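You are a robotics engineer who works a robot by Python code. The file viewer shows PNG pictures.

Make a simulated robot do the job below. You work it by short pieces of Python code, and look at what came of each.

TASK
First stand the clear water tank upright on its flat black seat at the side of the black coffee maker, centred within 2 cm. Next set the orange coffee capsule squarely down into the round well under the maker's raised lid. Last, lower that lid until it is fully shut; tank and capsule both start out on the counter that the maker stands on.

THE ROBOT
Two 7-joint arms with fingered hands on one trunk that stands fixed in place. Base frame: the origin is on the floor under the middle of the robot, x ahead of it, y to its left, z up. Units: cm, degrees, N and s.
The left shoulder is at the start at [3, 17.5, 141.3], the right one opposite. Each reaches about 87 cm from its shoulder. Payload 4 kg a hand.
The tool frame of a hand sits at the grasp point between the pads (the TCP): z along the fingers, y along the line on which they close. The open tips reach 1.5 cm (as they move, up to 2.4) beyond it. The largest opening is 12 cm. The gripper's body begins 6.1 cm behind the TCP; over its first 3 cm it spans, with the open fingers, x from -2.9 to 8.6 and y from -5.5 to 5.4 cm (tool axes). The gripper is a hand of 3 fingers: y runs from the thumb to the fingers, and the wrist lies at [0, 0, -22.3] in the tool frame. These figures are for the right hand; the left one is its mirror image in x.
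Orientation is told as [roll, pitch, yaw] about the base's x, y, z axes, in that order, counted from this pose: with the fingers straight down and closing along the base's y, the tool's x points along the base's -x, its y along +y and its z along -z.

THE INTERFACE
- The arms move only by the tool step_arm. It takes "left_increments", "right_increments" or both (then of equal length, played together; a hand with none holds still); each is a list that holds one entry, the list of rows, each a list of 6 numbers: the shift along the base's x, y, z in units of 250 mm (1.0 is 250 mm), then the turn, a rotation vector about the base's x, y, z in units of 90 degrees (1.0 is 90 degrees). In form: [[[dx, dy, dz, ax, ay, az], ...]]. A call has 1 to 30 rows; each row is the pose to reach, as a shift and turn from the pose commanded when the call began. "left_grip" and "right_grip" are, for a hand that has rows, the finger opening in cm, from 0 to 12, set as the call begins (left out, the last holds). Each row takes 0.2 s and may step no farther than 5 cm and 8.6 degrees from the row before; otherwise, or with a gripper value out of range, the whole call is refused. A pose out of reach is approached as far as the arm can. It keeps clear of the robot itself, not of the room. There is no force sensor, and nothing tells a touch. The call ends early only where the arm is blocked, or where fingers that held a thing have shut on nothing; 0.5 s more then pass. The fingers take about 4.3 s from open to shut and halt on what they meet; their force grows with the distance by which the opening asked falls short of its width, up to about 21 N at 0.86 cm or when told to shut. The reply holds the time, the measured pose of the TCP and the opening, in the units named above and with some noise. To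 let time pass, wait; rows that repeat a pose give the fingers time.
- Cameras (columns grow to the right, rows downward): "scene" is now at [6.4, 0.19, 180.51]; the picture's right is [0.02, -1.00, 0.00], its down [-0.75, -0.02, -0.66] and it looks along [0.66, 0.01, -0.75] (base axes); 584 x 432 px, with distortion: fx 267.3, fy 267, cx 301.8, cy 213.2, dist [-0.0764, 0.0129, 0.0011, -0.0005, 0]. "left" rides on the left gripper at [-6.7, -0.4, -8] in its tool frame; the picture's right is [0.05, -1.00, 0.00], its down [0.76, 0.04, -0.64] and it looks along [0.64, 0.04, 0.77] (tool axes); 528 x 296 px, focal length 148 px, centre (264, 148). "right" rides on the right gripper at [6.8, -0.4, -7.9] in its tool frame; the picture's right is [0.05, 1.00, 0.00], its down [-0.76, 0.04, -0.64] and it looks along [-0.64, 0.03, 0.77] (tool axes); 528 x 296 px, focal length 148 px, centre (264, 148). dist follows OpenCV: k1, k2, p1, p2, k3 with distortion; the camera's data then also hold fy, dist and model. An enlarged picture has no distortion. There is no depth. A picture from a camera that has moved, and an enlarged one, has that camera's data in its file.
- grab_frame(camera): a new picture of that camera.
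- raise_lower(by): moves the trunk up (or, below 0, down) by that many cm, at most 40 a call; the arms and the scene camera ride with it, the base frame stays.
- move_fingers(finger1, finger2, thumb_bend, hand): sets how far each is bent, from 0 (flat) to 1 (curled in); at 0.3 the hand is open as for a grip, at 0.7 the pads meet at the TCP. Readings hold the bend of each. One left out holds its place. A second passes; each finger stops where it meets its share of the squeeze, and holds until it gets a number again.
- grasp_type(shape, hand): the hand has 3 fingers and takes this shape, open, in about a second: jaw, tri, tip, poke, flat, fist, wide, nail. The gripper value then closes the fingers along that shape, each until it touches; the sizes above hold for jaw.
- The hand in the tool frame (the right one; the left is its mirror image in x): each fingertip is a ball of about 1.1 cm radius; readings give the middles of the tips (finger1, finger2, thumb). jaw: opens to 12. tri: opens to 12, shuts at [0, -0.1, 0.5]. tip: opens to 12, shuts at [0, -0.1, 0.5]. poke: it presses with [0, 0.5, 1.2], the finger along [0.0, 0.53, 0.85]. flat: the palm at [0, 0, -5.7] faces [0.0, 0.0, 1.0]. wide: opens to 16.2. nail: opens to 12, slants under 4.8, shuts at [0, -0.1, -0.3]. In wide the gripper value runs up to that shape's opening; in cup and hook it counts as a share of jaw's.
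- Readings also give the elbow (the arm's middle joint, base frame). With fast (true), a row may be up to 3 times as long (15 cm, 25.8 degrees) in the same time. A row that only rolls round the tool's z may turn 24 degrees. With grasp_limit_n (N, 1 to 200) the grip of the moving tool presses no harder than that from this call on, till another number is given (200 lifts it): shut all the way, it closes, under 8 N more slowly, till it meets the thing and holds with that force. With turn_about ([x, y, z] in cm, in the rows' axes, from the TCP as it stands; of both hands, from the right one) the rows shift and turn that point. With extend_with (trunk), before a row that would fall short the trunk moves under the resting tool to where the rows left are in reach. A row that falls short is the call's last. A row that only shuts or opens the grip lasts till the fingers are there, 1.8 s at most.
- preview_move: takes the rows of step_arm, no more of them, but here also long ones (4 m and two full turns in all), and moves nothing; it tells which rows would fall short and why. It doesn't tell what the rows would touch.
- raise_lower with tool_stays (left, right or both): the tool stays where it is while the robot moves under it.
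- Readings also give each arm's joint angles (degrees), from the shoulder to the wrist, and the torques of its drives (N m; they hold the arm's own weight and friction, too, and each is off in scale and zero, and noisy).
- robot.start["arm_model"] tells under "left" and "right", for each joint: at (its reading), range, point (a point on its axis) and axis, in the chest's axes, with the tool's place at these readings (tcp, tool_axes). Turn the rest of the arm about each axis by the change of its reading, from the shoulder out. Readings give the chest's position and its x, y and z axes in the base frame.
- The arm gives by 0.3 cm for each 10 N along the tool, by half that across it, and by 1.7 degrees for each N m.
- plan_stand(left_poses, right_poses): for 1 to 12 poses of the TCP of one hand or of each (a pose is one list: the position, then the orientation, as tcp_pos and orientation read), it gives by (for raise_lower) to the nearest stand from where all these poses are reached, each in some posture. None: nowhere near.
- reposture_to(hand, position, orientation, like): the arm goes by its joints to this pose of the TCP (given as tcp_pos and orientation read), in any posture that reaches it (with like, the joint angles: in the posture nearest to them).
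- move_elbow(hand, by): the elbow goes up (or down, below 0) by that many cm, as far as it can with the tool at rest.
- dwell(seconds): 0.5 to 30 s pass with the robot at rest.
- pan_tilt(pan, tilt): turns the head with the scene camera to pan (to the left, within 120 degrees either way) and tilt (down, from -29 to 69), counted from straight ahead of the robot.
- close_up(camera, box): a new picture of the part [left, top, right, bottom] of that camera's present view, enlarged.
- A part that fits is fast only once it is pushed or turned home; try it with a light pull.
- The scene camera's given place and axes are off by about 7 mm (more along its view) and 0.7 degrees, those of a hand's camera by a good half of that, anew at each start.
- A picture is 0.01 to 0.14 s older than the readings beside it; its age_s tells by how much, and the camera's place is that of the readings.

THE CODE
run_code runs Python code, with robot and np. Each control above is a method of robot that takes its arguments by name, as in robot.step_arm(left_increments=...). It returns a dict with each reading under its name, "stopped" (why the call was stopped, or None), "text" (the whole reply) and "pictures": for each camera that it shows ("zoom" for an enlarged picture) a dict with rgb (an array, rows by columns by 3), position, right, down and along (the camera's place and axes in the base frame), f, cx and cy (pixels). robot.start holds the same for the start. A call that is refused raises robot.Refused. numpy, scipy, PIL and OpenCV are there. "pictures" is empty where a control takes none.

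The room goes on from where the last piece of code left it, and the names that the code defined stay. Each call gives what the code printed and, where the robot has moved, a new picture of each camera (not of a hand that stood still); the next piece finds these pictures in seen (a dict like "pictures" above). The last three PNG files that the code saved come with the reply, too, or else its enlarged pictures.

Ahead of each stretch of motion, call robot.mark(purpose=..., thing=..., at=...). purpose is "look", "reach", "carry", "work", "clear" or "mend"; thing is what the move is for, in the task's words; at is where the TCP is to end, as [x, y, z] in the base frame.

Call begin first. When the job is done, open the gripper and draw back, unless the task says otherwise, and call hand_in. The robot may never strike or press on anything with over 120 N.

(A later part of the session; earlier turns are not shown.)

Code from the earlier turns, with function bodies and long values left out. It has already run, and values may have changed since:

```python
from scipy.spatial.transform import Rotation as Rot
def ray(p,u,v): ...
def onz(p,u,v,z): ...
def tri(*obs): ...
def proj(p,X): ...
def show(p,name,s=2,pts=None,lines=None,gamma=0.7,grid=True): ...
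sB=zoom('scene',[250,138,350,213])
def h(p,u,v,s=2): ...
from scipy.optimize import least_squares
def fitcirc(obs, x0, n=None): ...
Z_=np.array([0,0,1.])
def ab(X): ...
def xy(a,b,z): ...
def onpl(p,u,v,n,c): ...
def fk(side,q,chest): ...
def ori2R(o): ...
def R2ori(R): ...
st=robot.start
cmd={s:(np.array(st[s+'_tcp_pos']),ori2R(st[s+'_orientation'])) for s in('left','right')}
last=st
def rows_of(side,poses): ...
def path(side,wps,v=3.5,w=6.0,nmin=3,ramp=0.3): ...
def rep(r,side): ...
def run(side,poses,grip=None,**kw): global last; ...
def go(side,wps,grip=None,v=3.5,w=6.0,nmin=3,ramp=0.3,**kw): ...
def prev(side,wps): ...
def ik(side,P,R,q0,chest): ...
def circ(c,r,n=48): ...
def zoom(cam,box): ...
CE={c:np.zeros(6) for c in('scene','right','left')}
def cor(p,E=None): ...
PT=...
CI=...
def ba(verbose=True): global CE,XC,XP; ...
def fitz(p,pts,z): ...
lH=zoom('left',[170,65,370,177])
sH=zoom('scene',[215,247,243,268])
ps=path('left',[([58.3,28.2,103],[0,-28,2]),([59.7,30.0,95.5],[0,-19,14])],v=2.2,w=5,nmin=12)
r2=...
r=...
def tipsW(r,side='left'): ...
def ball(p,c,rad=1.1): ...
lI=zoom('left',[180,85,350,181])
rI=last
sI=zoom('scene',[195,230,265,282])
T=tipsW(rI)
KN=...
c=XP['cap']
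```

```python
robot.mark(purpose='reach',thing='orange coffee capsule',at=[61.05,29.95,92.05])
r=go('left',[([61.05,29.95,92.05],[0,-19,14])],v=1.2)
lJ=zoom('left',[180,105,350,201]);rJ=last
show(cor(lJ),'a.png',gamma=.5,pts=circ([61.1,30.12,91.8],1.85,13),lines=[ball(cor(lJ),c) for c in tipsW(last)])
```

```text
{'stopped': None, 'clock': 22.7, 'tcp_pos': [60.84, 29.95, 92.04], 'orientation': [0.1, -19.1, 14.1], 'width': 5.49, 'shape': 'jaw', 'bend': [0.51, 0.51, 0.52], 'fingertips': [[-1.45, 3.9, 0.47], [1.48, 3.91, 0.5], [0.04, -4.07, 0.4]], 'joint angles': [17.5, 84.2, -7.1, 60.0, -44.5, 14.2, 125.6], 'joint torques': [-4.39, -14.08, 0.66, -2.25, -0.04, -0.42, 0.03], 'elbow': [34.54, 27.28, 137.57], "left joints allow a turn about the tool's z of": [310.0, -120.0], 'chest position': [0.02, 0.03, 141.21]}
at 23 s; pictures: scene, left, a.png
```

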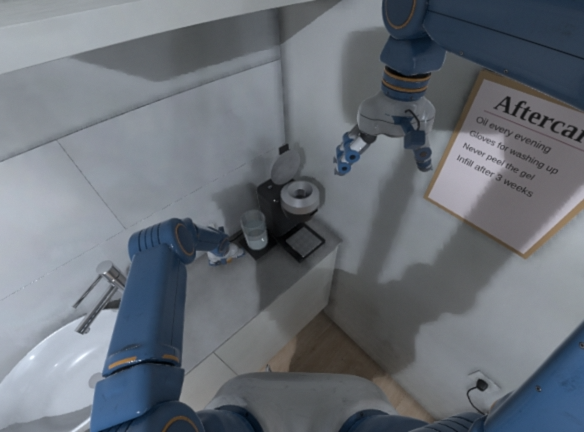

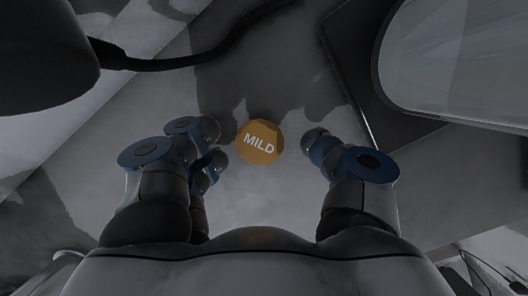

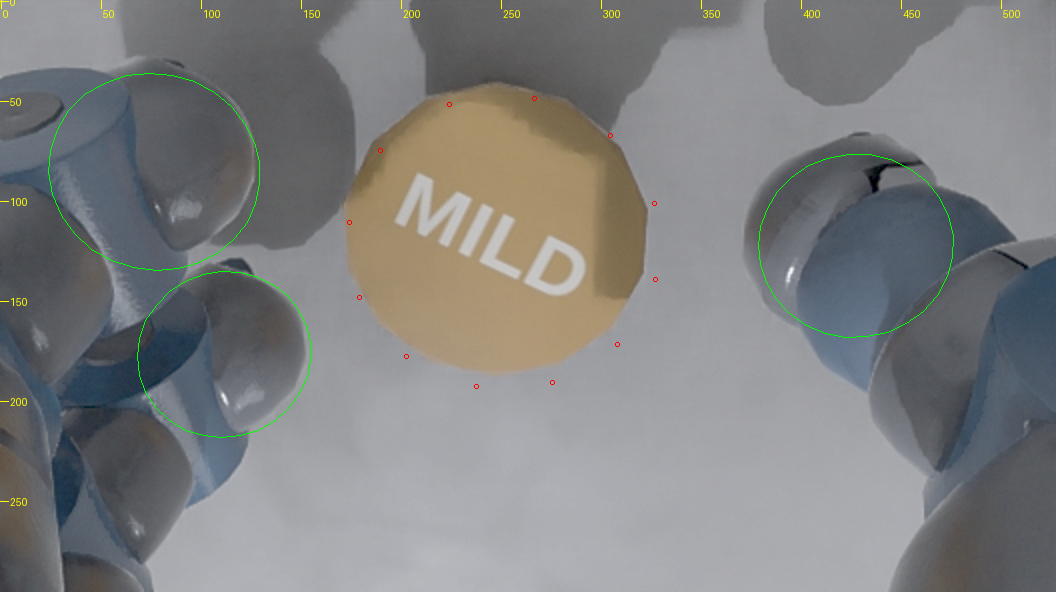

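```python
# mean camera-in-tool pose from the readings so far
def camtool(p,r):
    R=ori2R(r['left_orientation']);q=cor(p)
    return np.r_[(q['position']-r['left_tcp_pos'])@R,q['right']@R,q['down']@R,q['along']@R]
pl=dict(st['pictures']['left'],cam='left')
CT=np.array([camtool(pl,st),camtool(lI,rI),camtool(lJ,rJ)]);print(CT.round(3));CT=CT.mean(0)
def tl(p): return dict(p,position=CT[:3],right=CT[3:6],down=CT[6:9],along=CT[9:12])
def fitdisc(p,pts,n,rad,x0):
    def res(x):
        return [np.linalg.norm(onpl(*h(p,u,v),n,x@n)-x)-rad for u,v in pts]
    s=least_squares(res,x0);return s.x.round(2),np.abs(s.fun).max().round(3)
up=ori2R([0,-19,14]).T@Z_
print(fitdisc(tl(lJ),[(498,81),(568,98),(621,145),(648,212),(644,280),(345,205),(372,143),(428,97),(462,371),(528,371)],up,1.85,[0,0,.5]))
print(fitdisc(tl(lI),CI['capr'][1][-2][1],up,1.85,[0,0,4]))
show(tl(lJ),'a.png',gamma=.5,lines=[ball(tl(lJ),np.array(c)) for c in last['left_fingertips']])
```

```text
[[-6.966e+00 -4.170e-01 -8.275e+00  5.400e-02 -9.980e-01 -7.000e-03
   7.640e-01  4.600e-02 -6.430e-01  6.430e-01  3.000e-02  7.660e-01]
 [-6.887e+00 -5.170e-01 -8.201e+00  5.200e-02 -9.990e-01 -1.000e-02
   7.640e-01  4.600e-02 -6.430e-01  6.430e-01  2.600e-02  7.650e-01]
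 [-7.030e+00 -3.900e-01 -8.077e+00  5.200e-02 -9.990e-01 -1.100e-02
   7.630e-01  4.700e-02 -6.440e-01  6.440e-01  2.500e-02  7.650e-01]]
(array([-0.19,  0.14,  0.43]), np.float64(0.026))
(array([-0.31, -0.24,  4.01]), np.float64(0.022))
at 23 s; pictures: a.png
```

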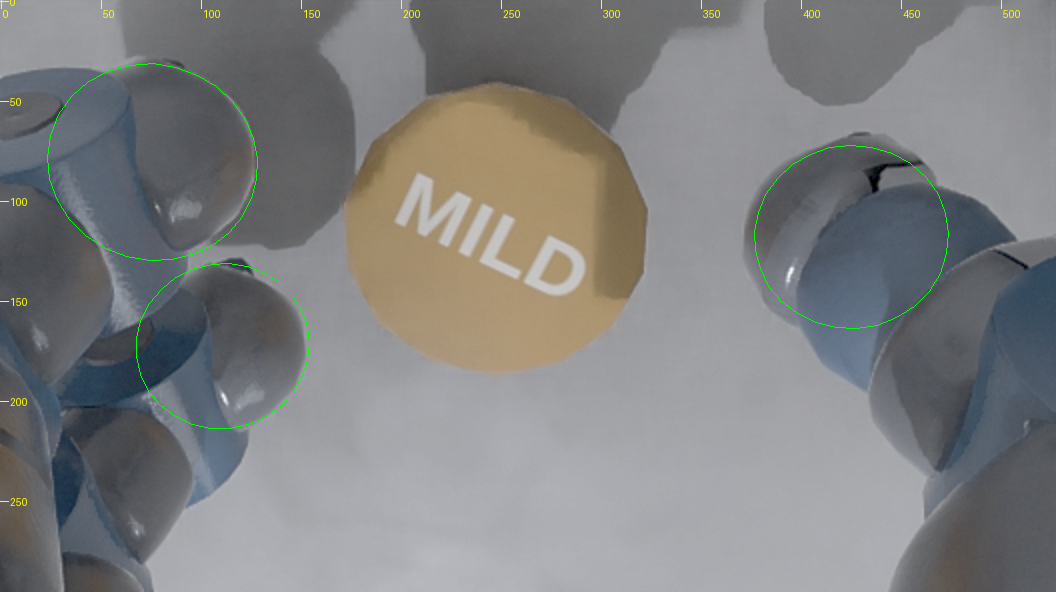

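```python
P,R=cmd['left'];P=P+[0.14,0.03,-0.1]
r=run('left',[(P,R)]*6,grip=0,grasp_limit_n=6)
lK=zoom('left',[180,105,350,201])
show(tl(lK),'a.png',gamma=.5,lines=[ball(tl(lK),np.array(c)) for c in last['left_fingertips']])
```

```text
{'stopped': None, 'clock': 24.4, 'tcp_pos': [60.98, 29.94, 91.83], 'orientation': [0.2, -19.1, 14.1], 'width': 2.45, 'shape': 'jaw', 'bend': [0.62, 0.61, 0.62], 'fingertips': [[-1.58, 2.29, 0.53], [1.6, 2.37, 0.44], [0.05, -2.4, 0.32]], 'joint angles': [17.6, 84.5, -6.9, 59.3, -44.5, 14.6, 125.3], 'joint torques': [-4.06, -13.42, 0.87, -2.5, -0.04, -0.28, -0.01], 'elbow': [34.67, 27.32, 137.35], "left joints allow a turn about the tool's z of": [310.0, -120.0], 'chest position': [0.01, 0.02, 141.21]}
at 24 s; pictures: scene, left, a.png
```

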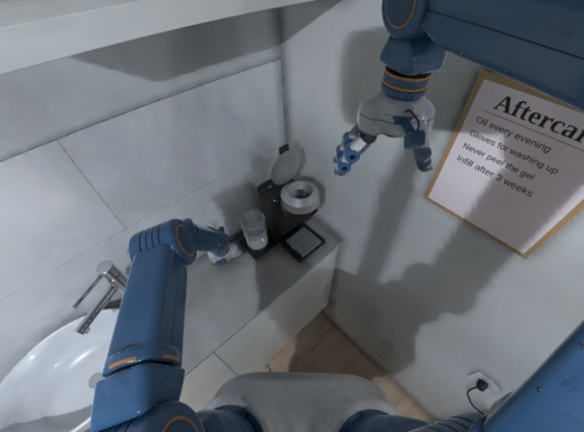

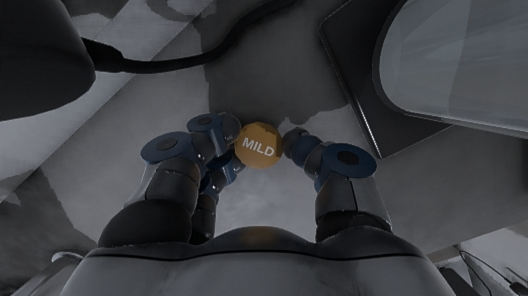

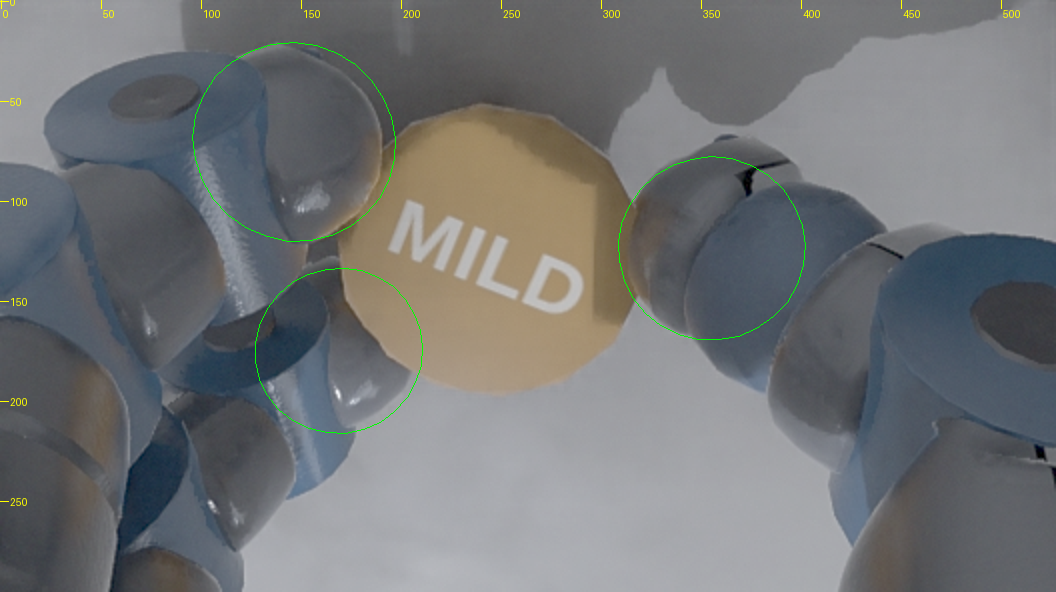

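```python
robot.mark(purpose='carry',thing='orange coffee capsule',at=[70.6,1.9,120.7])
r=go('left',[([60.6,29.7,95],[0,-19,14]),([59.2,28.5,100],[0,-19,14])],v=2.2)
lL=zoom('left',[180,105,350,201])
show(tl(lL),'a.png',gamma=.5,lines=[ball(tl(lL),np.array(c)) for c in last['left_fingertips']])
sJ=zoom('scene',[195,222,265,274]);show(cor(sJ),'b.png',gamma=.6)
```

```text
{'stopped': None, 'clock': 26.0, 'tcp_pos': [59.17, 28.53, 100.01], 'orientation': [0.1, -19.1, 14.2], 'width': 2.28, 'shape': 'jaw', 'bend': [0.64, 0.62, 0.63], 'fingertips': [[-1.59, 2.06, 0.42], [1.54, 2.33, 0.54], [0.01, -2.24, 0.3]], 'joint angles': [8.5, 70.1, -14.2, 79.7, -42.0, 9.3, 130.6], 'joint torques': [-3.84, -13.01, 0.58, -2.48, -0.05, -0.24, -0.08], 'elbow': [34.97, 25.48, 146.67], "left joints allow a turn about the tool's z of": [320.0, -130.0], 'chest position': [0.01, 0.02, 141.21]}
at 26 s; pictures: scene, left, a.png, b.png
```

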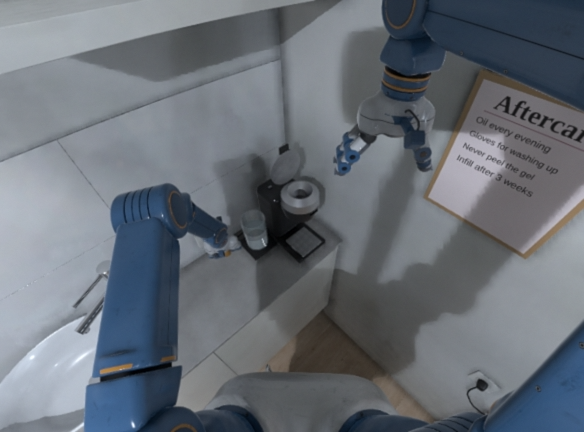

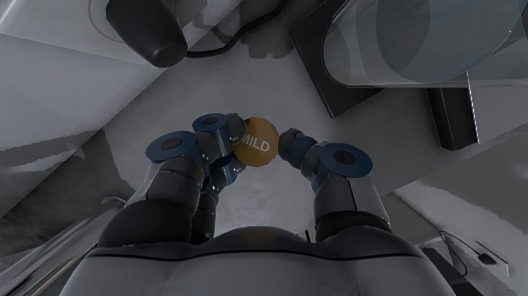

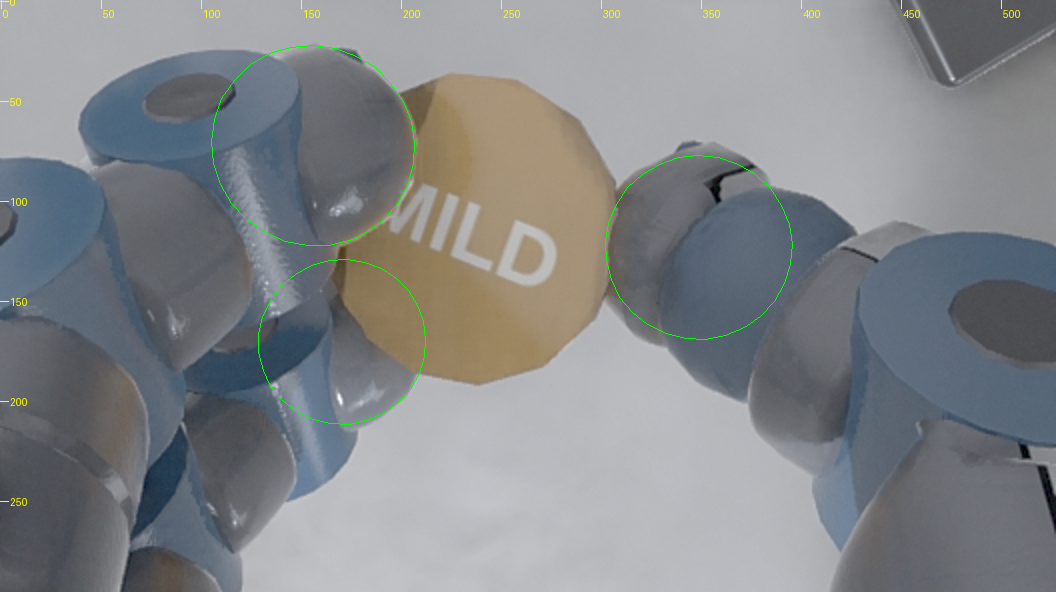

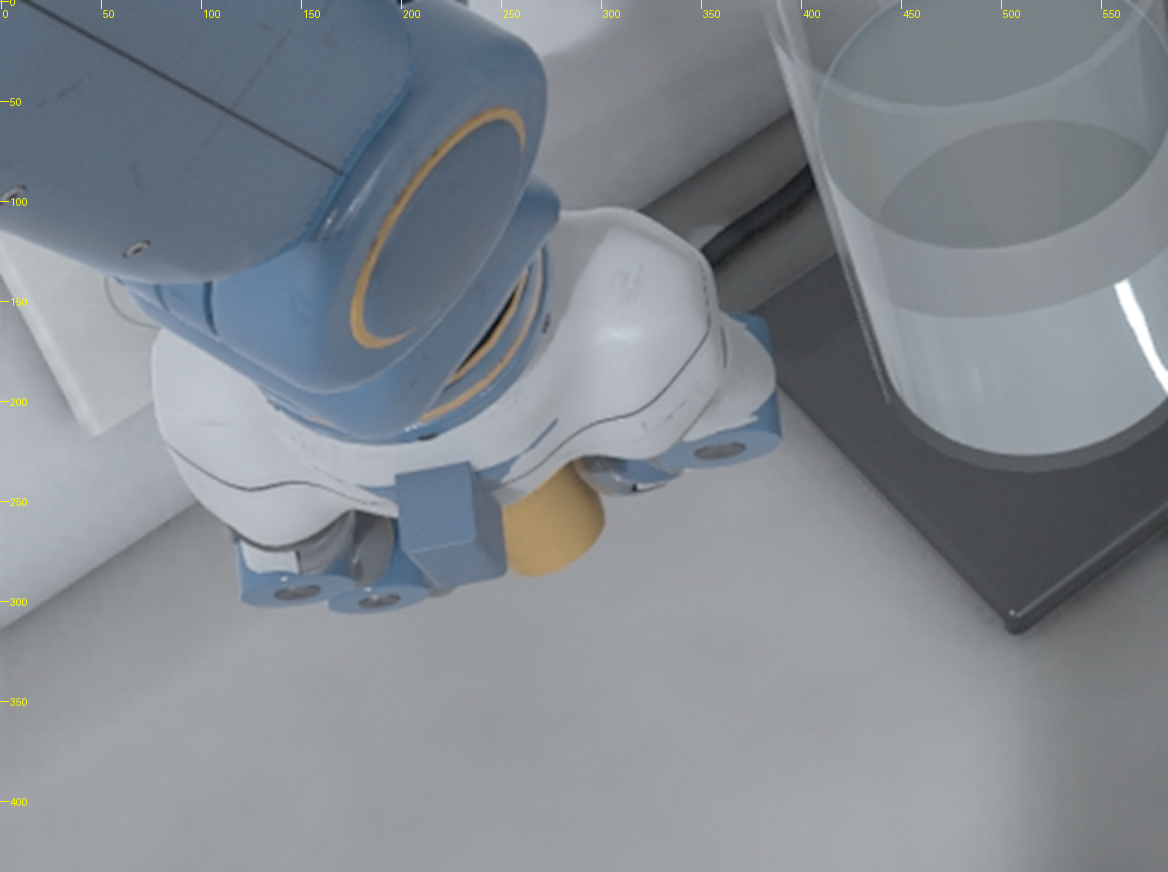

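```python
def pnp(p,verts,N=14,rad=1.85):
    out=[]
    for rv in([0,0,0],[30,0,0],[-30,0,0],[0,30,0],[0,-30,0]):
        def model(x,ks):
            Rm=Rot.from_rotvec(x[3:],degrees=True).as_matrix()
            return np.array([x[:3]+Rm@np.array([-rad*np.cos(2*np.pi*k/N),-rad*np.sin(2*np.pi*k/N),0]) for k in ks]),Rm
        f=lambda x:((proj(p,model(x,list(verts))[0])+.25)*2-np.array(list(verts.values()))).ravel()
        s=least_squares(f,np.r_[0,0,.4,rv]);n=model(s.x,[0])[1]@[0,0,-1]
        out.append((round(s.fun.std(),2),s.x[:3].round(2).tolist(),n.round(3).tolist()))
    return sorted(out)
for o in pnp(tl(lL),{0:(451,73),1:(517,80),2:(578,119),3:(616,183),5:(596,316),6:(543,368),7:(478,385),8:(415,374),9:(367,337),10:(343,285)}):print(o,ori2R([0,-19,14])@o[2])
print(up)
lM=zoom('left',[210,110,310,175]);show(tl(lM),'a.png',gamma=.5)
sK=zoom('scene',[212,245,240,266]);show(cor(sK),'b.png',gamma=.6)
rK=zoom('right',[335,85,385,125]);show(cor(rK),'c.png',gamma=.6)
```

```text
(np.float64(3.03), [-0.35, 0.48, 0.36], [-0.613, 0.298, -0.731]) [0.25937249 0.37179169 0.89074736]
(np.float64(3.03), [-0.35, 0.48, 0.36], [-0.613, 0.298, -0.731]) [0.25937249 0.37179169 0.89074736]
(np.float64(3.03), [-0.35, 0.48, 0.36], [-0.613, 0.298, -0.731]) [0.25937249 0.37179169 0.89074736]
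(np.float64(3.03), [-0.35, 0.48, 0.36], [-0.613, 0.298, -0.731]) [0.25937249 0.37179169 0.89074736]
(np.float64(3.03), [-0.35, 0.48, 0.36], [-0.613, 0.298, -0.731]) [0.25937249 0.37179169 0.89074736]
[-3.25568154e-01 -6.93889390e-18 -9.45518576e-01]
at 26 s; pictures: a.png, b.png, c.png
```

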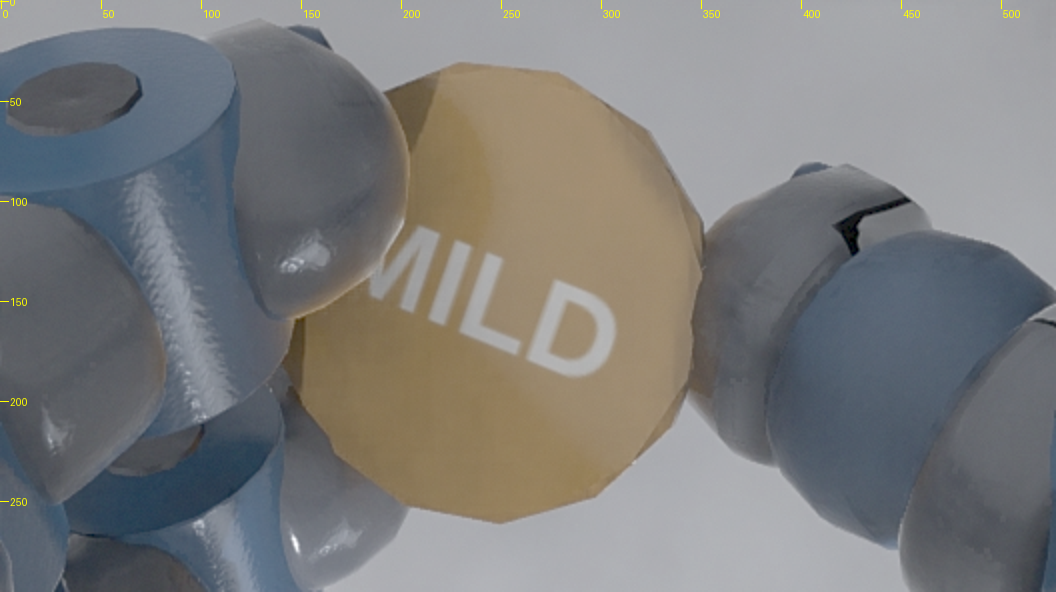

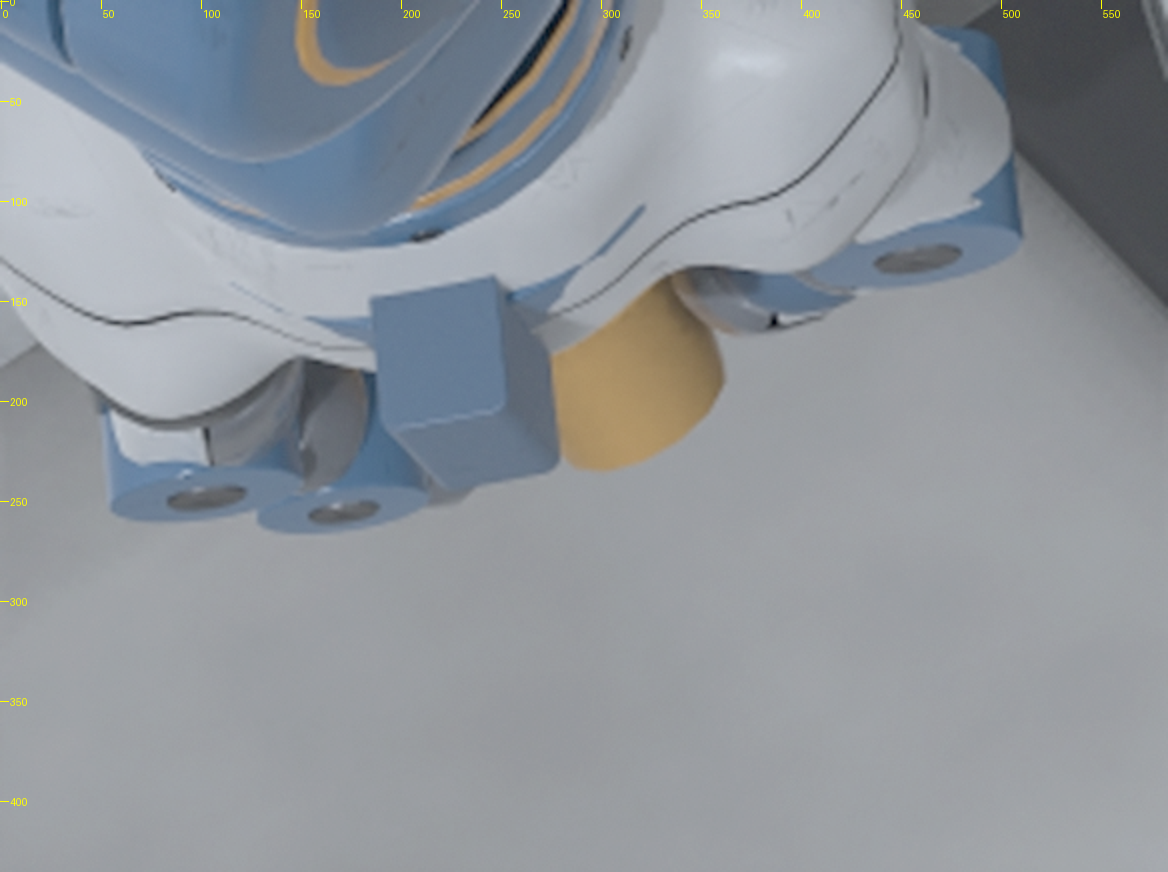

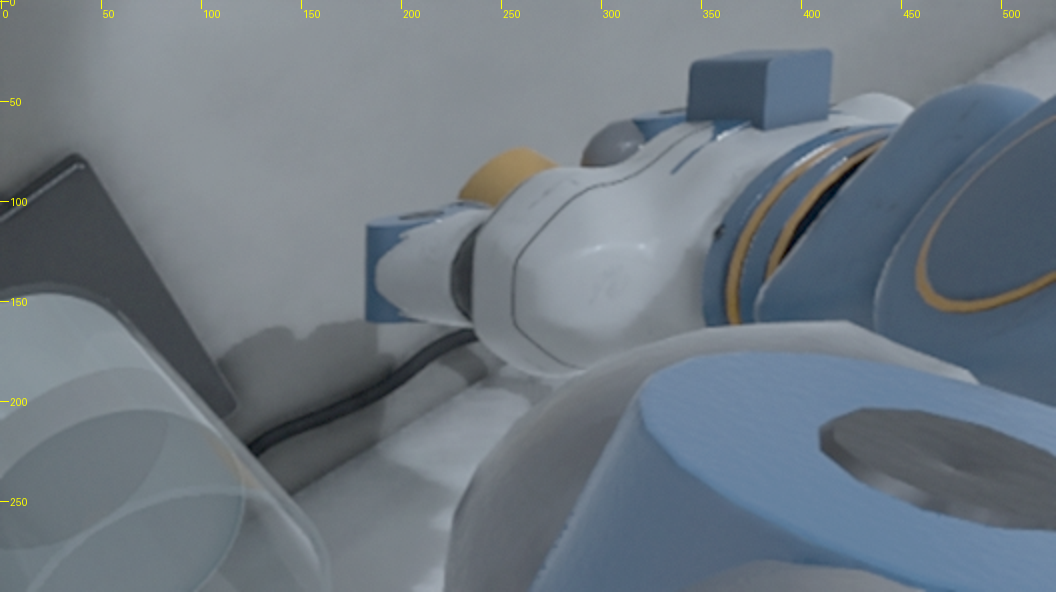

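```python
def frame(n):
    n=np.array(n,float);n/=np.linalg.norm(n);u=np.cross(n,[0,1,0]);u/=np.linalg.norm(u);return n,u,np.cross(n,u)
def ring(c,n,r,N=60):
    n,u,v=frame(n);return np.array([np.array(c)+r*(np.cos(t)*u+np.sin(t)*v) for t in np.linspace(0,2*np.pi,N)])
oM=[(460,62),(559,72),(650,131),(704,232),(672,428),(596,496),(501,523),(408,506),(333,452),(288,372),(388,92)]
Rw=ori2R(last['left_orientation']);Pw=np.array(last['left_tcp_pos'])
def res(x):
    c=x[:3];n=frame([x[3],x[4],-1])[0]
    r=[(np.linalg.norm(onpl(*h(tl(lM),u,v),n,c@n)-c)-1.85)/.015 for u,v in oM]
    nw=Rw@n;b=Pw+Rw@c-2.8*nw
    for p,L in((sK,[(722,385),(680,442),(605,470),(565,460)]),(rK,[(458,192),(482,162),(520,148)])):
        r+=[(np.linalg.norm(onpl(*h(cor(p),u,v),nw,b@nw)-b)-1.18)/.25 for u,v in L]
    return r
s=least_squares(res,[-.35,.48,.36,-.84,.41]);cT=s.x[:3];nT=frame([*s.x[3:],-1])[0];print(cT,nT,s.fun.round(1),'tilt',np.degrees(np.arccos((Rw@nT)[2])))
L=[ring(Pw+Rw@cT,Rw@nT,1.85),ring(Pw+Rw@(cT-2.8*nT),Rw@nT,1.18)]
show(cor(sK),'b.png',gamma=.6,lines=L+[ball(cor(sK),c) for c in tipsW(last)]);show(cor(rK),'c.png',gamma=.6,lines=L+[ball(cor(rK),c) for c in tipsW(last)])
def level(nT,yaw):
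    nw=ori2R([0,-19,14])@nT;ax=np.cross(nw,Z_);R=Rot.from_rotvec(ax/np.linalg.norm(ax)*np.arccos(nw[2])).as_matrix()@ori2R([0,-19,14])
    return Rot.from_euler('z',yaw-np.degrees(np.arctan2(R[1,2],R[0,2])),degrees=True).as_matrix()@R
for yaw in(15,30):
    R=level(nT,yaw);print(yaw,R2ori(R).round(1),'wrist',(R@[0,0,-22.3]).round(1),'cam',(R@[-8,0,-9]).round(1));print(((np.array(last['left_fingertips'])-cT)@R.T).round(2))
W=XC['wellin']
show(cor(sB),'a.png',lines=[circ(W[:3],W[3]),circ(W[:3]-[0,0,2.6],W[3])])
```

```text
[-0.38050505  0.4853393   0.34821386] [-0.61371331  0.25371802 -0.74765175] [ 0.9 -0.2 -0.1 -0.2  0.7 -0.4 -0.6 -0.1  0.6 -0.1 -1.  -0.6 -0.5 -0.5
  0.2  0.4  0.2 -1.2] tilt 24.80674995639015
15 [ 18.7 -37.9 -13.9] wrist [-14.3  -3.8  16.7] cam [ 0.4 -3.1 11.6]
[[ 1.03  1.3   1.09]
 [-1.28  2.18 -0.85]
 [-0.43 -2.57 -0.9 ]]
30 [ 18.7 -37.9   1.1] wrist [-12.8  -7.4  16.7] cam [ 1.1 -2.9 11.6]
[[ 0.66  1.53  1.09]
 [-1.8   1.78 -0.85]
 [ 0.25 -2.59 -0.9 ]]
at 26 s; pictures: b.png, c.png, a.png
```

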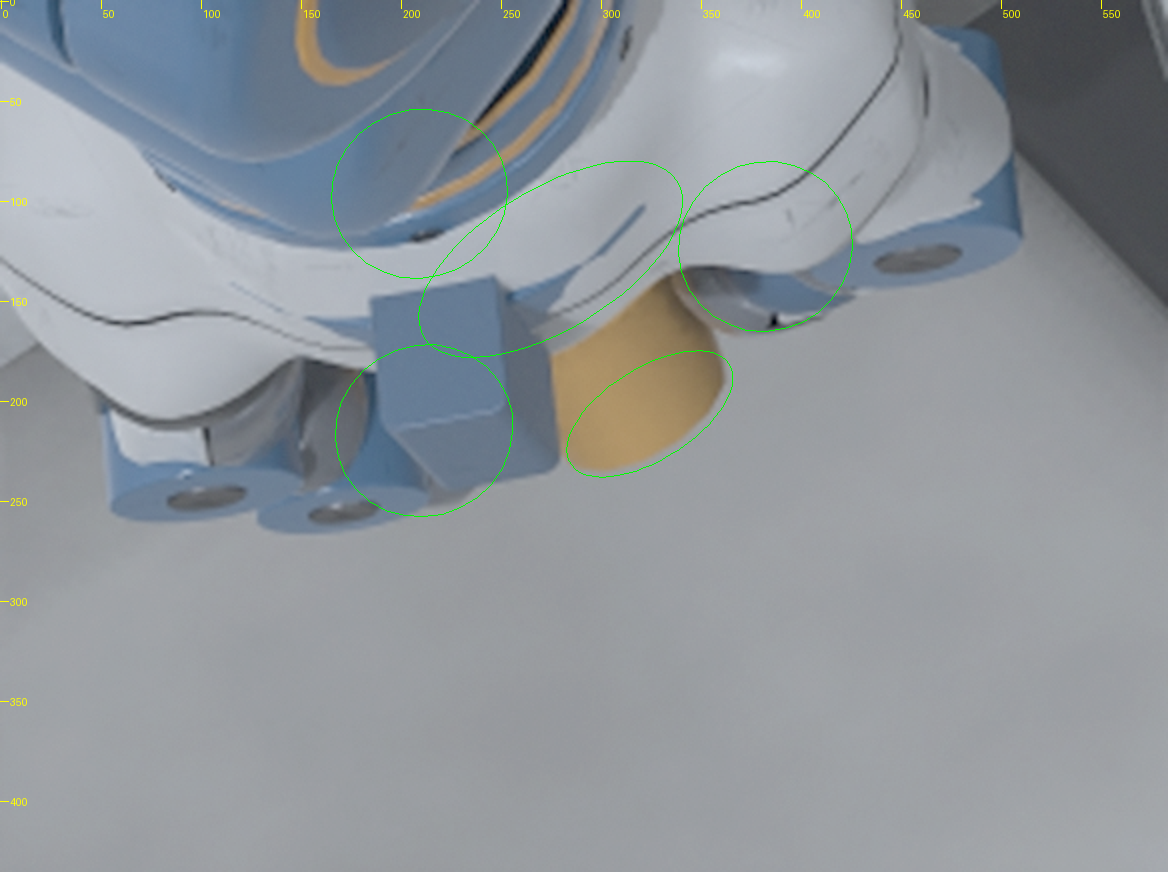

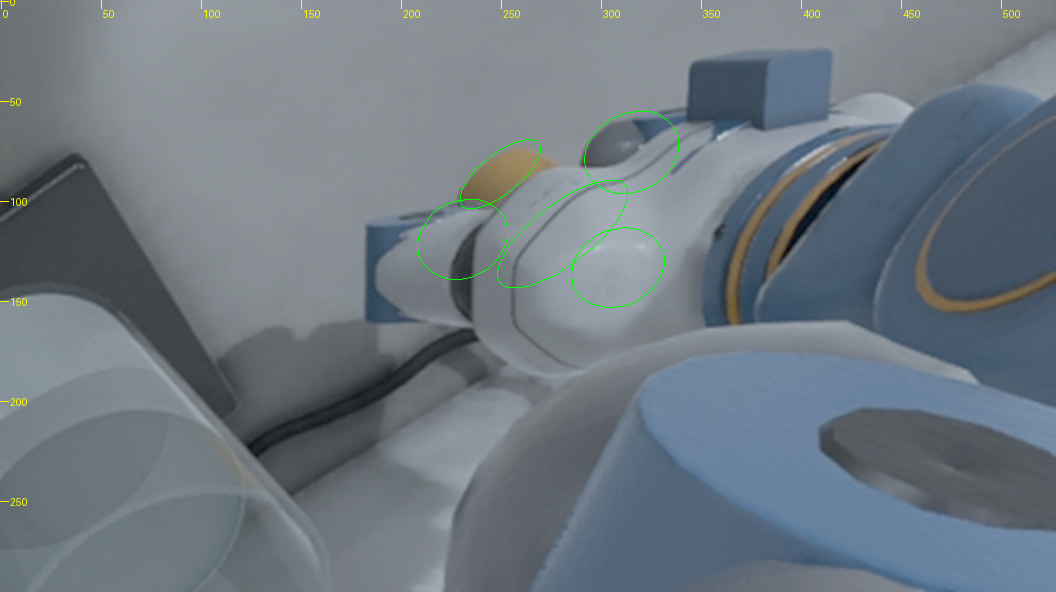

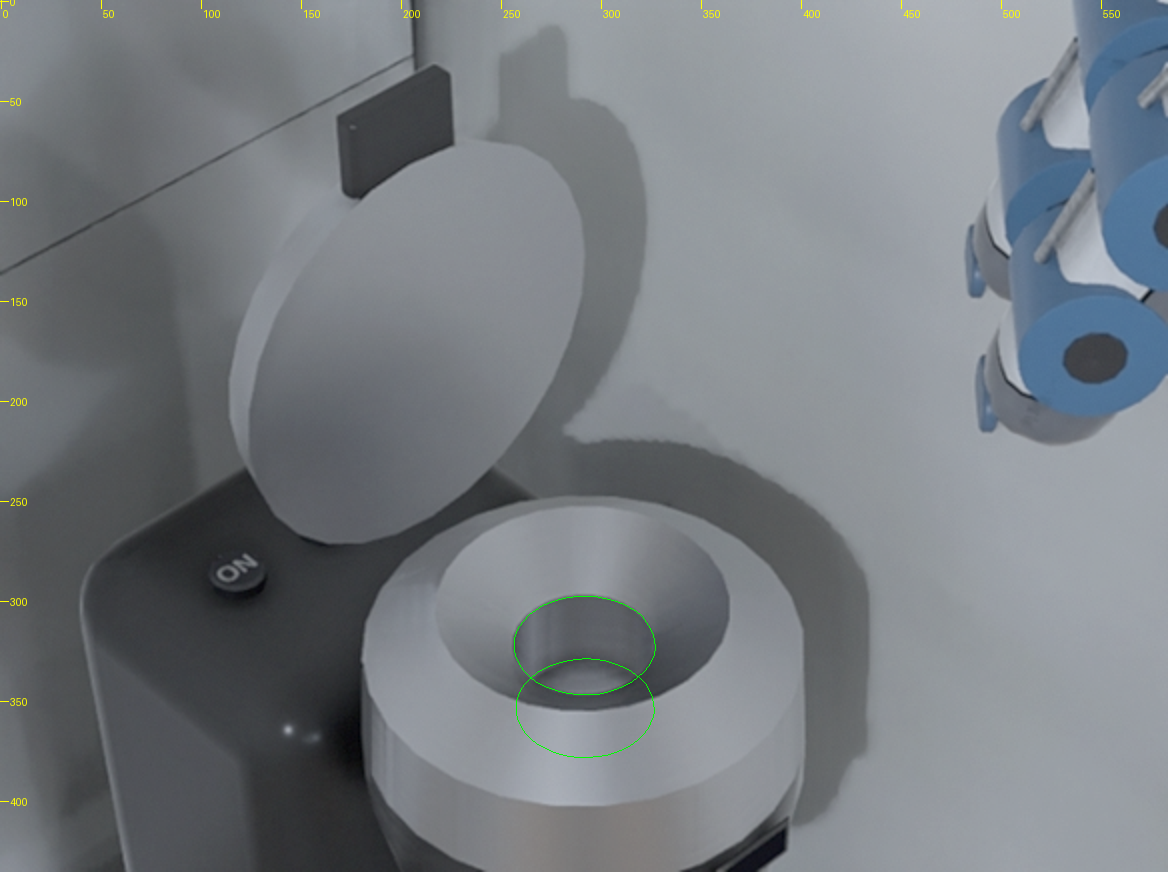

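```python
Rl=level(nT,15)
ps=path('left',[([58,24.5,111.5],[6,-26,5]),([60.5,13,122.5],[15,-34,-8]),([66.8,3.2,124.5],Rl)],v=3.4,w=5,ramp=.33)
r=robot.preview_move(left_increments=[rows_of('left',ps)]);print(r['text'],len(ps))
if 'every row is in reach' in r['text']:
    r=run('left',ps)
    lN=zoom('left',[210,110,310,175]);show(tl(lN),'a.png',gamma=.5,lines=[ring(cT,nT,1.85)])
    WL=[circ(XC[k][:3],XC[k][3]) for k in('wellin','welltop','head')]
    lO=zoom('left',[120,20,400,177]);show(cor(lO),'b.png',gamma=.6,lines=WL);rO=last
    rL=zoom('right',[260,105,360,161]);show(cor(rL),'c.png',gamma=.6,lines=[ball(cor(rL),c) for c in tipsW(last)])
```

```text
every row is in reach
left fingertips at the last pose, as now bent (base frame): [[68.3, 4.9, 125.7], [66.0, 5.8, 123.8], [66.9, 1.1, 123.7]] 18
{'stopped': None, 'clock': 29.8, 'tcp_pos': [66.99, 3.23, 124.37], 'orientation': [18.6, -38.0, -13.9], 'width': 2.11, 'shape': 'jaw', 'bend': [0.64, 0.62, 0.63], 'fingertips': [[-1.64, 1.9, 0.4], [1.56, 2.16, 0.49], [0.01, -2.24, 0.3]], 'joint angles': [-42.3, 64.5, -38.1, 83.1, -38.2, 16.1, 141.3], 'joint torques': [-3.67, -12.2, -2.57, -3.28, -0.16, -0.29, -0.03], 'elbow': [27.28, 3.2, 159.03], "left joints allow a turn about the tool's z of": [330.0, -50.0], 'chest position': [0.01, 0.03, 141.21]}
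at 30 s; pictures: scene, left, a.png, b.png, c.png
```

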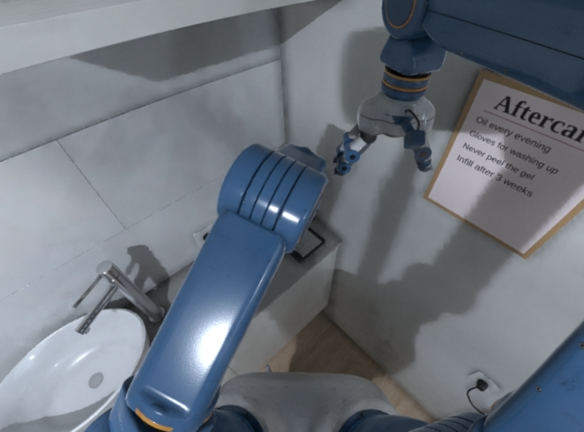

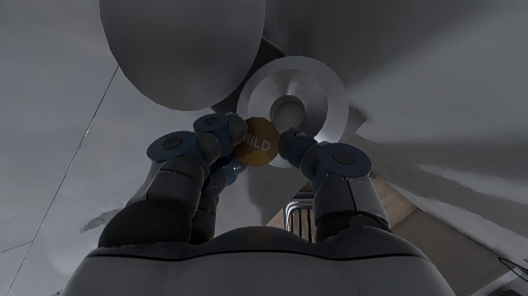

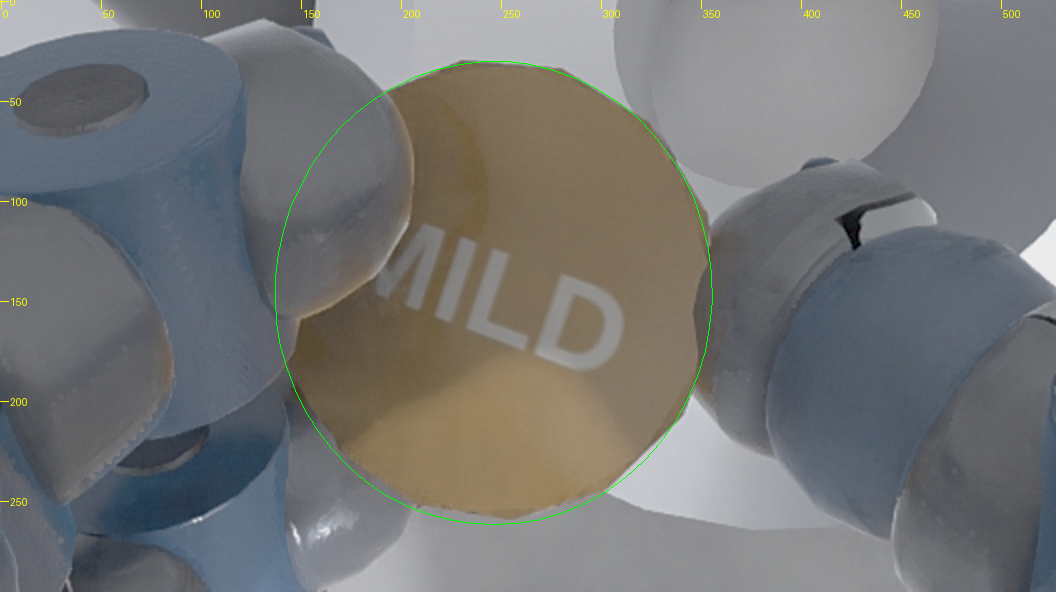

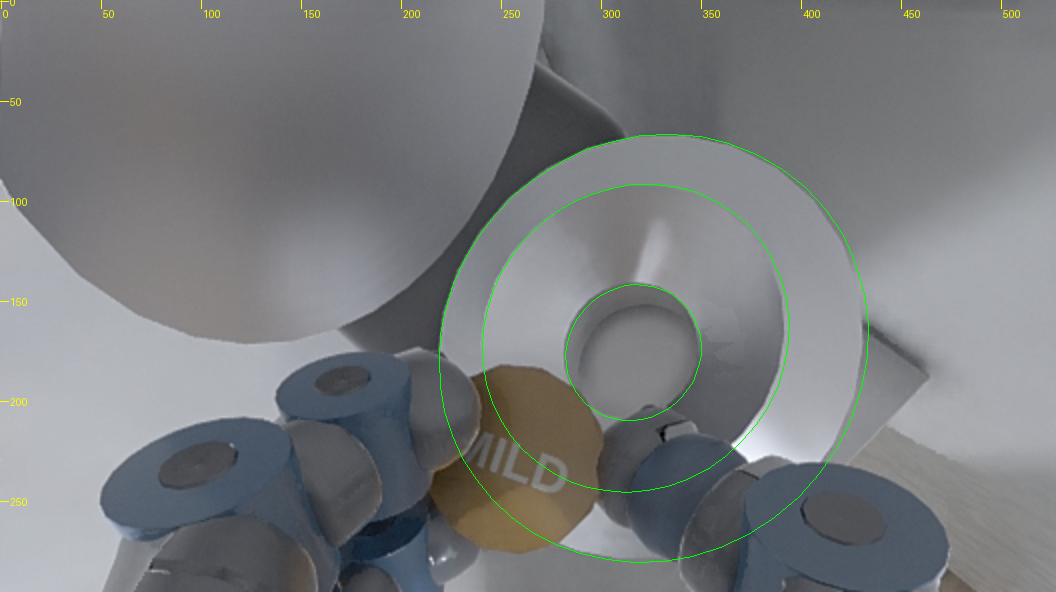

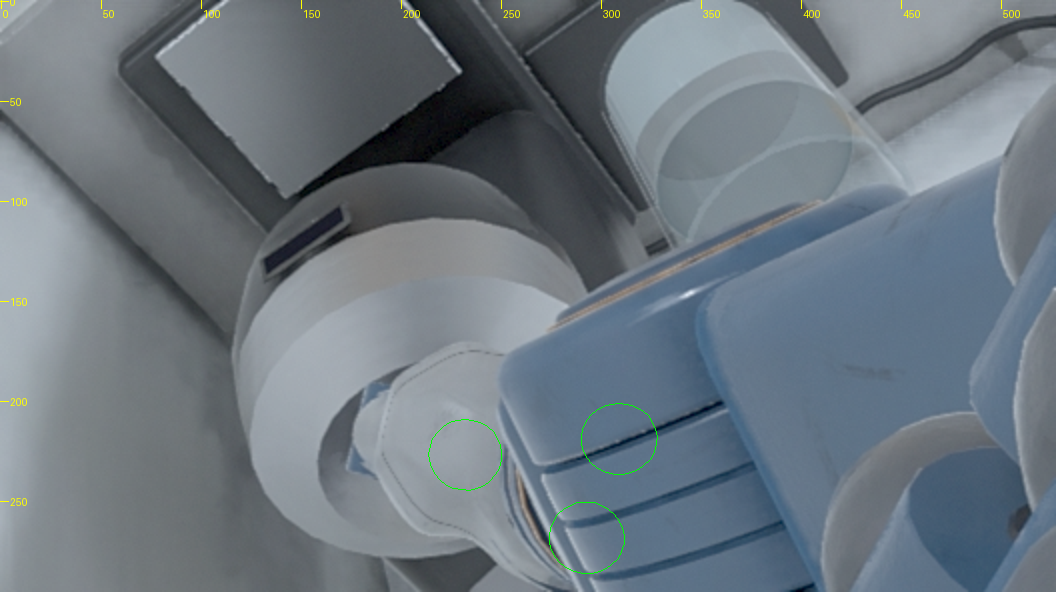

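```python
CI['wellin'][1].append((lO,[(563,356),(636,282),(700,345),(585,305),(684,301),(682,397),(583,402)]))
CI['head'][1].append((lO,[(439,340),(480,232),(570,155),(670,136),(790,181),(850,270),(862,340),(842,425),(635,559)]))
CI['welltop'][1].append((lO,[(784,325),(770,392),(735,440),(772,272)]))
CE0={k:v.copy() for k,v in CE.items()}
Rw=cmd['left'][1];Pw=cmd['left'][0];upT=Rw.T@Z_
for k in('wellin','head'):
    c,e=fitdisc(tl(lO),CI[k][1][-1][1],upT,XC[k][3]-.02,[0,-2,7]);print(k,c,e,'in command frame',(Pw+Rw@c).round(2))
ip=onpl(*h(tl(lO),843,518),np.array([1.,0,0]),-1.35);pip=onpl(*h(tl(lO),198,466),np.array([1.,0,0]),-2.8);dip=onpl(*h(tl(lO),342,381),np.array([1.,0,0]),-2.8)
print(ip,pip,dip)
ft=np.array(last['left_fingertips'])
def chain(pts,rs):
    out=[]
    for i in range(len(pts)-1):
        for t in np.linspace(0,1,6):out.append((np.array(pts[i])*(1-t)+np.array(pts[i+1])*t,rs[i]*(1-t)+rs[i+1]*t))
    return out
sph={'thumb':chain([ft[2],[0,ip[1],ip[2]],[0,-3.5,-6.3]],[1.2,1.35,1.5]),'f2':chain([ft[1],[1.55,dip[1]+.15,dip[2]],[1.55,pip[1],pip[2]],[1.5,3.7,-6.3]],[1.1,1.2,1.3,1.4]),
 'ipcorner':[(np.array([1.35,ip[1]+1.25*np.cos(t),ip[2]+1.25*np.sin(t)]),.02) for t in np.linspace(0,6.28,24)],
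 'dipcorner':[(np.array([2.8,dip[1]+.15+1.0*np.cos(t),dip[2]+1.0*np.sin(t)]),.02) for t in np.linspace(0,6.28,24)]}
rr=np.linspace(2.06,6.45,200);zz=np.interp(rr,[2.06,4.24,6.45],[0,1.54,0])
def minz(R,off=(0,0)):
    o={}
    for k,L in sph.items():
        m=-9
        for c,rad in L:
            q=R@(c-cT);d=rr-np.hypot(q[0]+off[0],q[1]+off[1]);ok=np.abs(d)<=rad
            if ok.any():m=max(m,(zz[ok]+np.sqrt(rad**2-d[ok]**2)).max()-q[2])
        o[k]=round(m,2)
    return o
for o in([18.7,-37.9,-13.9],[14,-35,-11],[12,-32,-10],[15,-30,-10],[9,-26,-8]):
    R=ori2R(o);print(o,minz(R),'tilt',np.degrees(np.arccos((R@nT)[2])).round(1),(R@nT).round(2))
```

```text
wellin [ 0.85 -2.74  6.98] 0.036 in command frame [ 70.53   1.91 118.06]
head [ 1.1  -2.74  7.54] 0.045 in command frame [ 70.69   2.06 117.49]
[-1.35       -4.38642474 -2.56993107] [-2.8         4.12125513 -2.57810429] [-2.8         2.81385749 -0.56927332]
[18.7, -37.9, -13.9] {'thumb': np.float64(2.96), 'f2': np.float64(2.47), 'ipcorner': np.float64(1.91), 'dipcorner': np.float64(2.7)} tilt 0.1 [-0.  0.  1.]
[14, -35, -11] {'thumb': np.float64(2.7), 'f2': np.float64(2.49), 'ipcorner': np.float64(1.47), 'dipcorner': np.float64(2.72)} tilt 4.8 [0.06 0.05 1.  ]
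[12, -32, -10] {'thumb': np.float64(2.58), 'f2': np.float64(2.45), 'ipcorner': np.float64(1.23), 'dipcorner': np.float64(2.66)} tilt 8.1 [0.12 0.07 0.99]
[15, -30, -10] {'thumb': np.float64(2.71), 'f2': np.float64(2.35), 'ipcorner': np.float64(1.38), 'dipcorner': np.float64(2.46)} tilt 8.4 [0.14 0.03 0.99]
[9, -26, -8] {'thumb': np.float64(2.44), 'f2': np.float64(2.37), 'ipcorner': np.float64(0.81), 'dipcorner': np.float64(2.5)} tilt 14.4 [0.23 0.1  0.97]
at 30 s; pictures: none, as the robot has not moved
```

```python
Rp=ori2R([15.5,-35.5,-12]);Pt=np.array([70.8,2.08,120.4])-Rp@cT;print(Pt)
robot.mark(purpose='carry',thing='orange coffee capsule',at=Pt.round(1).tolist())
r=go('left',[(Pt+[-0.3,0.1,2.2],Rp),(Pt,Rp)],v=1.2,ramp=.35)
lP=zoom('left',[140,50,400,196]);rP=last
def toT(L,side='left'): return [(np.array(l)-cmd[side][0])@cmd[side][1] for l in L]
WL=[circ([70.68,2.05,117.5],2.08),circ([70.68,2.05,119.05],4.24),circ([70.68,2.05,117.5],6.43)]
show(tl(lP),'a.png',gamma=.6,lines=toT(WL)+[ring(cT,nT,1.85)])
```

```text
[ 70.26348457   1.62076868 120.3466238 ]
{'stopped': None, 'clock': 31.9, 'tcp_pos': [70.13, 1.66, 120.37], 'orientation': [16.0, -35.5, -12.2], 'width': 2.06, 'shape': 'jaw', 'bend': [0.64, 0.62, 0.63], 'fingertips': [[-1.59, 1.97, 0.42], [1.49, 2.38, 0.49], [0.01, -2.24, 0.3]], 'joint angles': [-33.0, 71.2, -29.5, 68.1, -34.8, 22.7, 134.8], 'joint torques': [-4.39, -14.31, -1.79, -3.59, -0.26, -0.41, 0.03], 'elbow': [31.26, 4.88, 154.14], "left joints allow a turn about the tool's z of": [320.0, -60.0], 'chest position': [0.01, 0.01, 141.21]}
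at 32 s; pictures: scene, left, a.png
```

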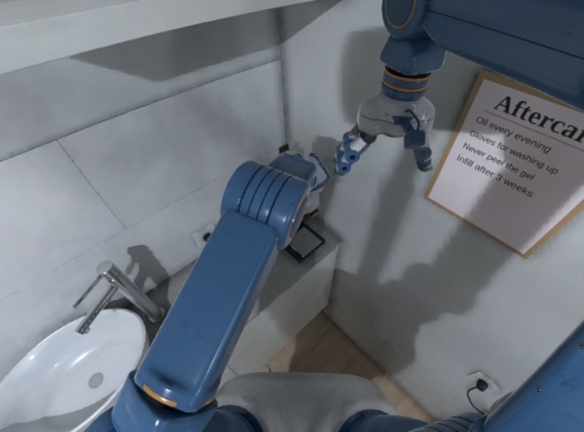

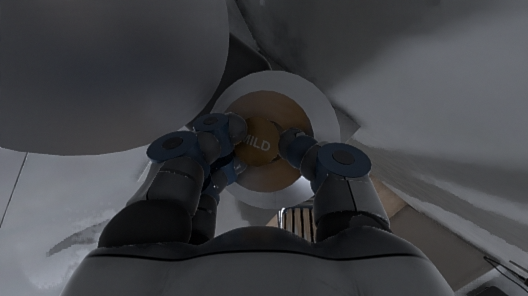

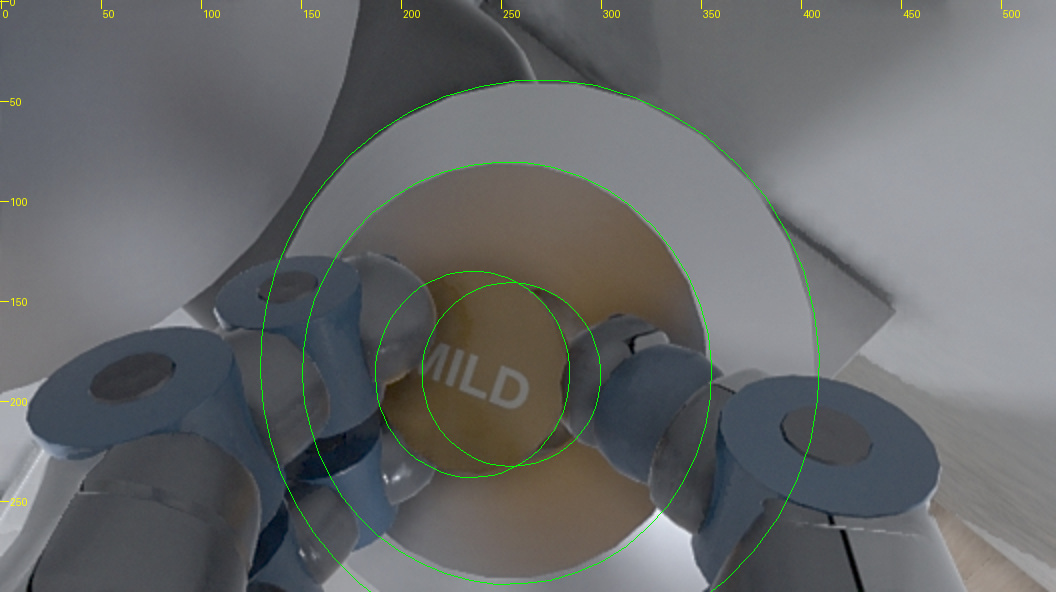

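```python
robot.mark(purpose='clear',thing='orange coffee capsule',at=(Pt+[0,0,1.0]).round(1).tolist())
r=run('left',[(Pt+[0,0,dz],Rp) for dz in(0,0.1,0.3,0.55,0.8,1.0)],grip=4.6)
lP=zoom('left',[170,80,350,181]);rP=last
show(tl(lP),'a.png',gamma=.5,lines=toT(WL[1:]))
```

```text
{'stopped': None, 'clock': 34.5, 'tcp_pos': [70.34, 1.49, 121.5], 'orientation': [15.9, -35.5, -12.2], 'width': 4.39, 'shape': 'jaw', 'bend': [0.55, 0.55, 0.55], 'fingertips': [[-1.5, 3.32, 0.54], [1.53, 3.27, 0.55], [-0.03, -3.56, 0.32]], 'joint angles': [-33.1, 70.0, -28.9, 67.9, -34.6, 24.0, 133.8], 'joint torques': [-4.06, -13.85, -1.35, -3.91, -0.19, -0.28, -0.07], 'elbow': [31.1, 5.26, 154.93], "left joints allow a turn about the tool's z of": [320.0, -60.0], 'chest position': [0.01, 0.02, 141.21]}
at 35 s; pictures: scene, left, a.png
```

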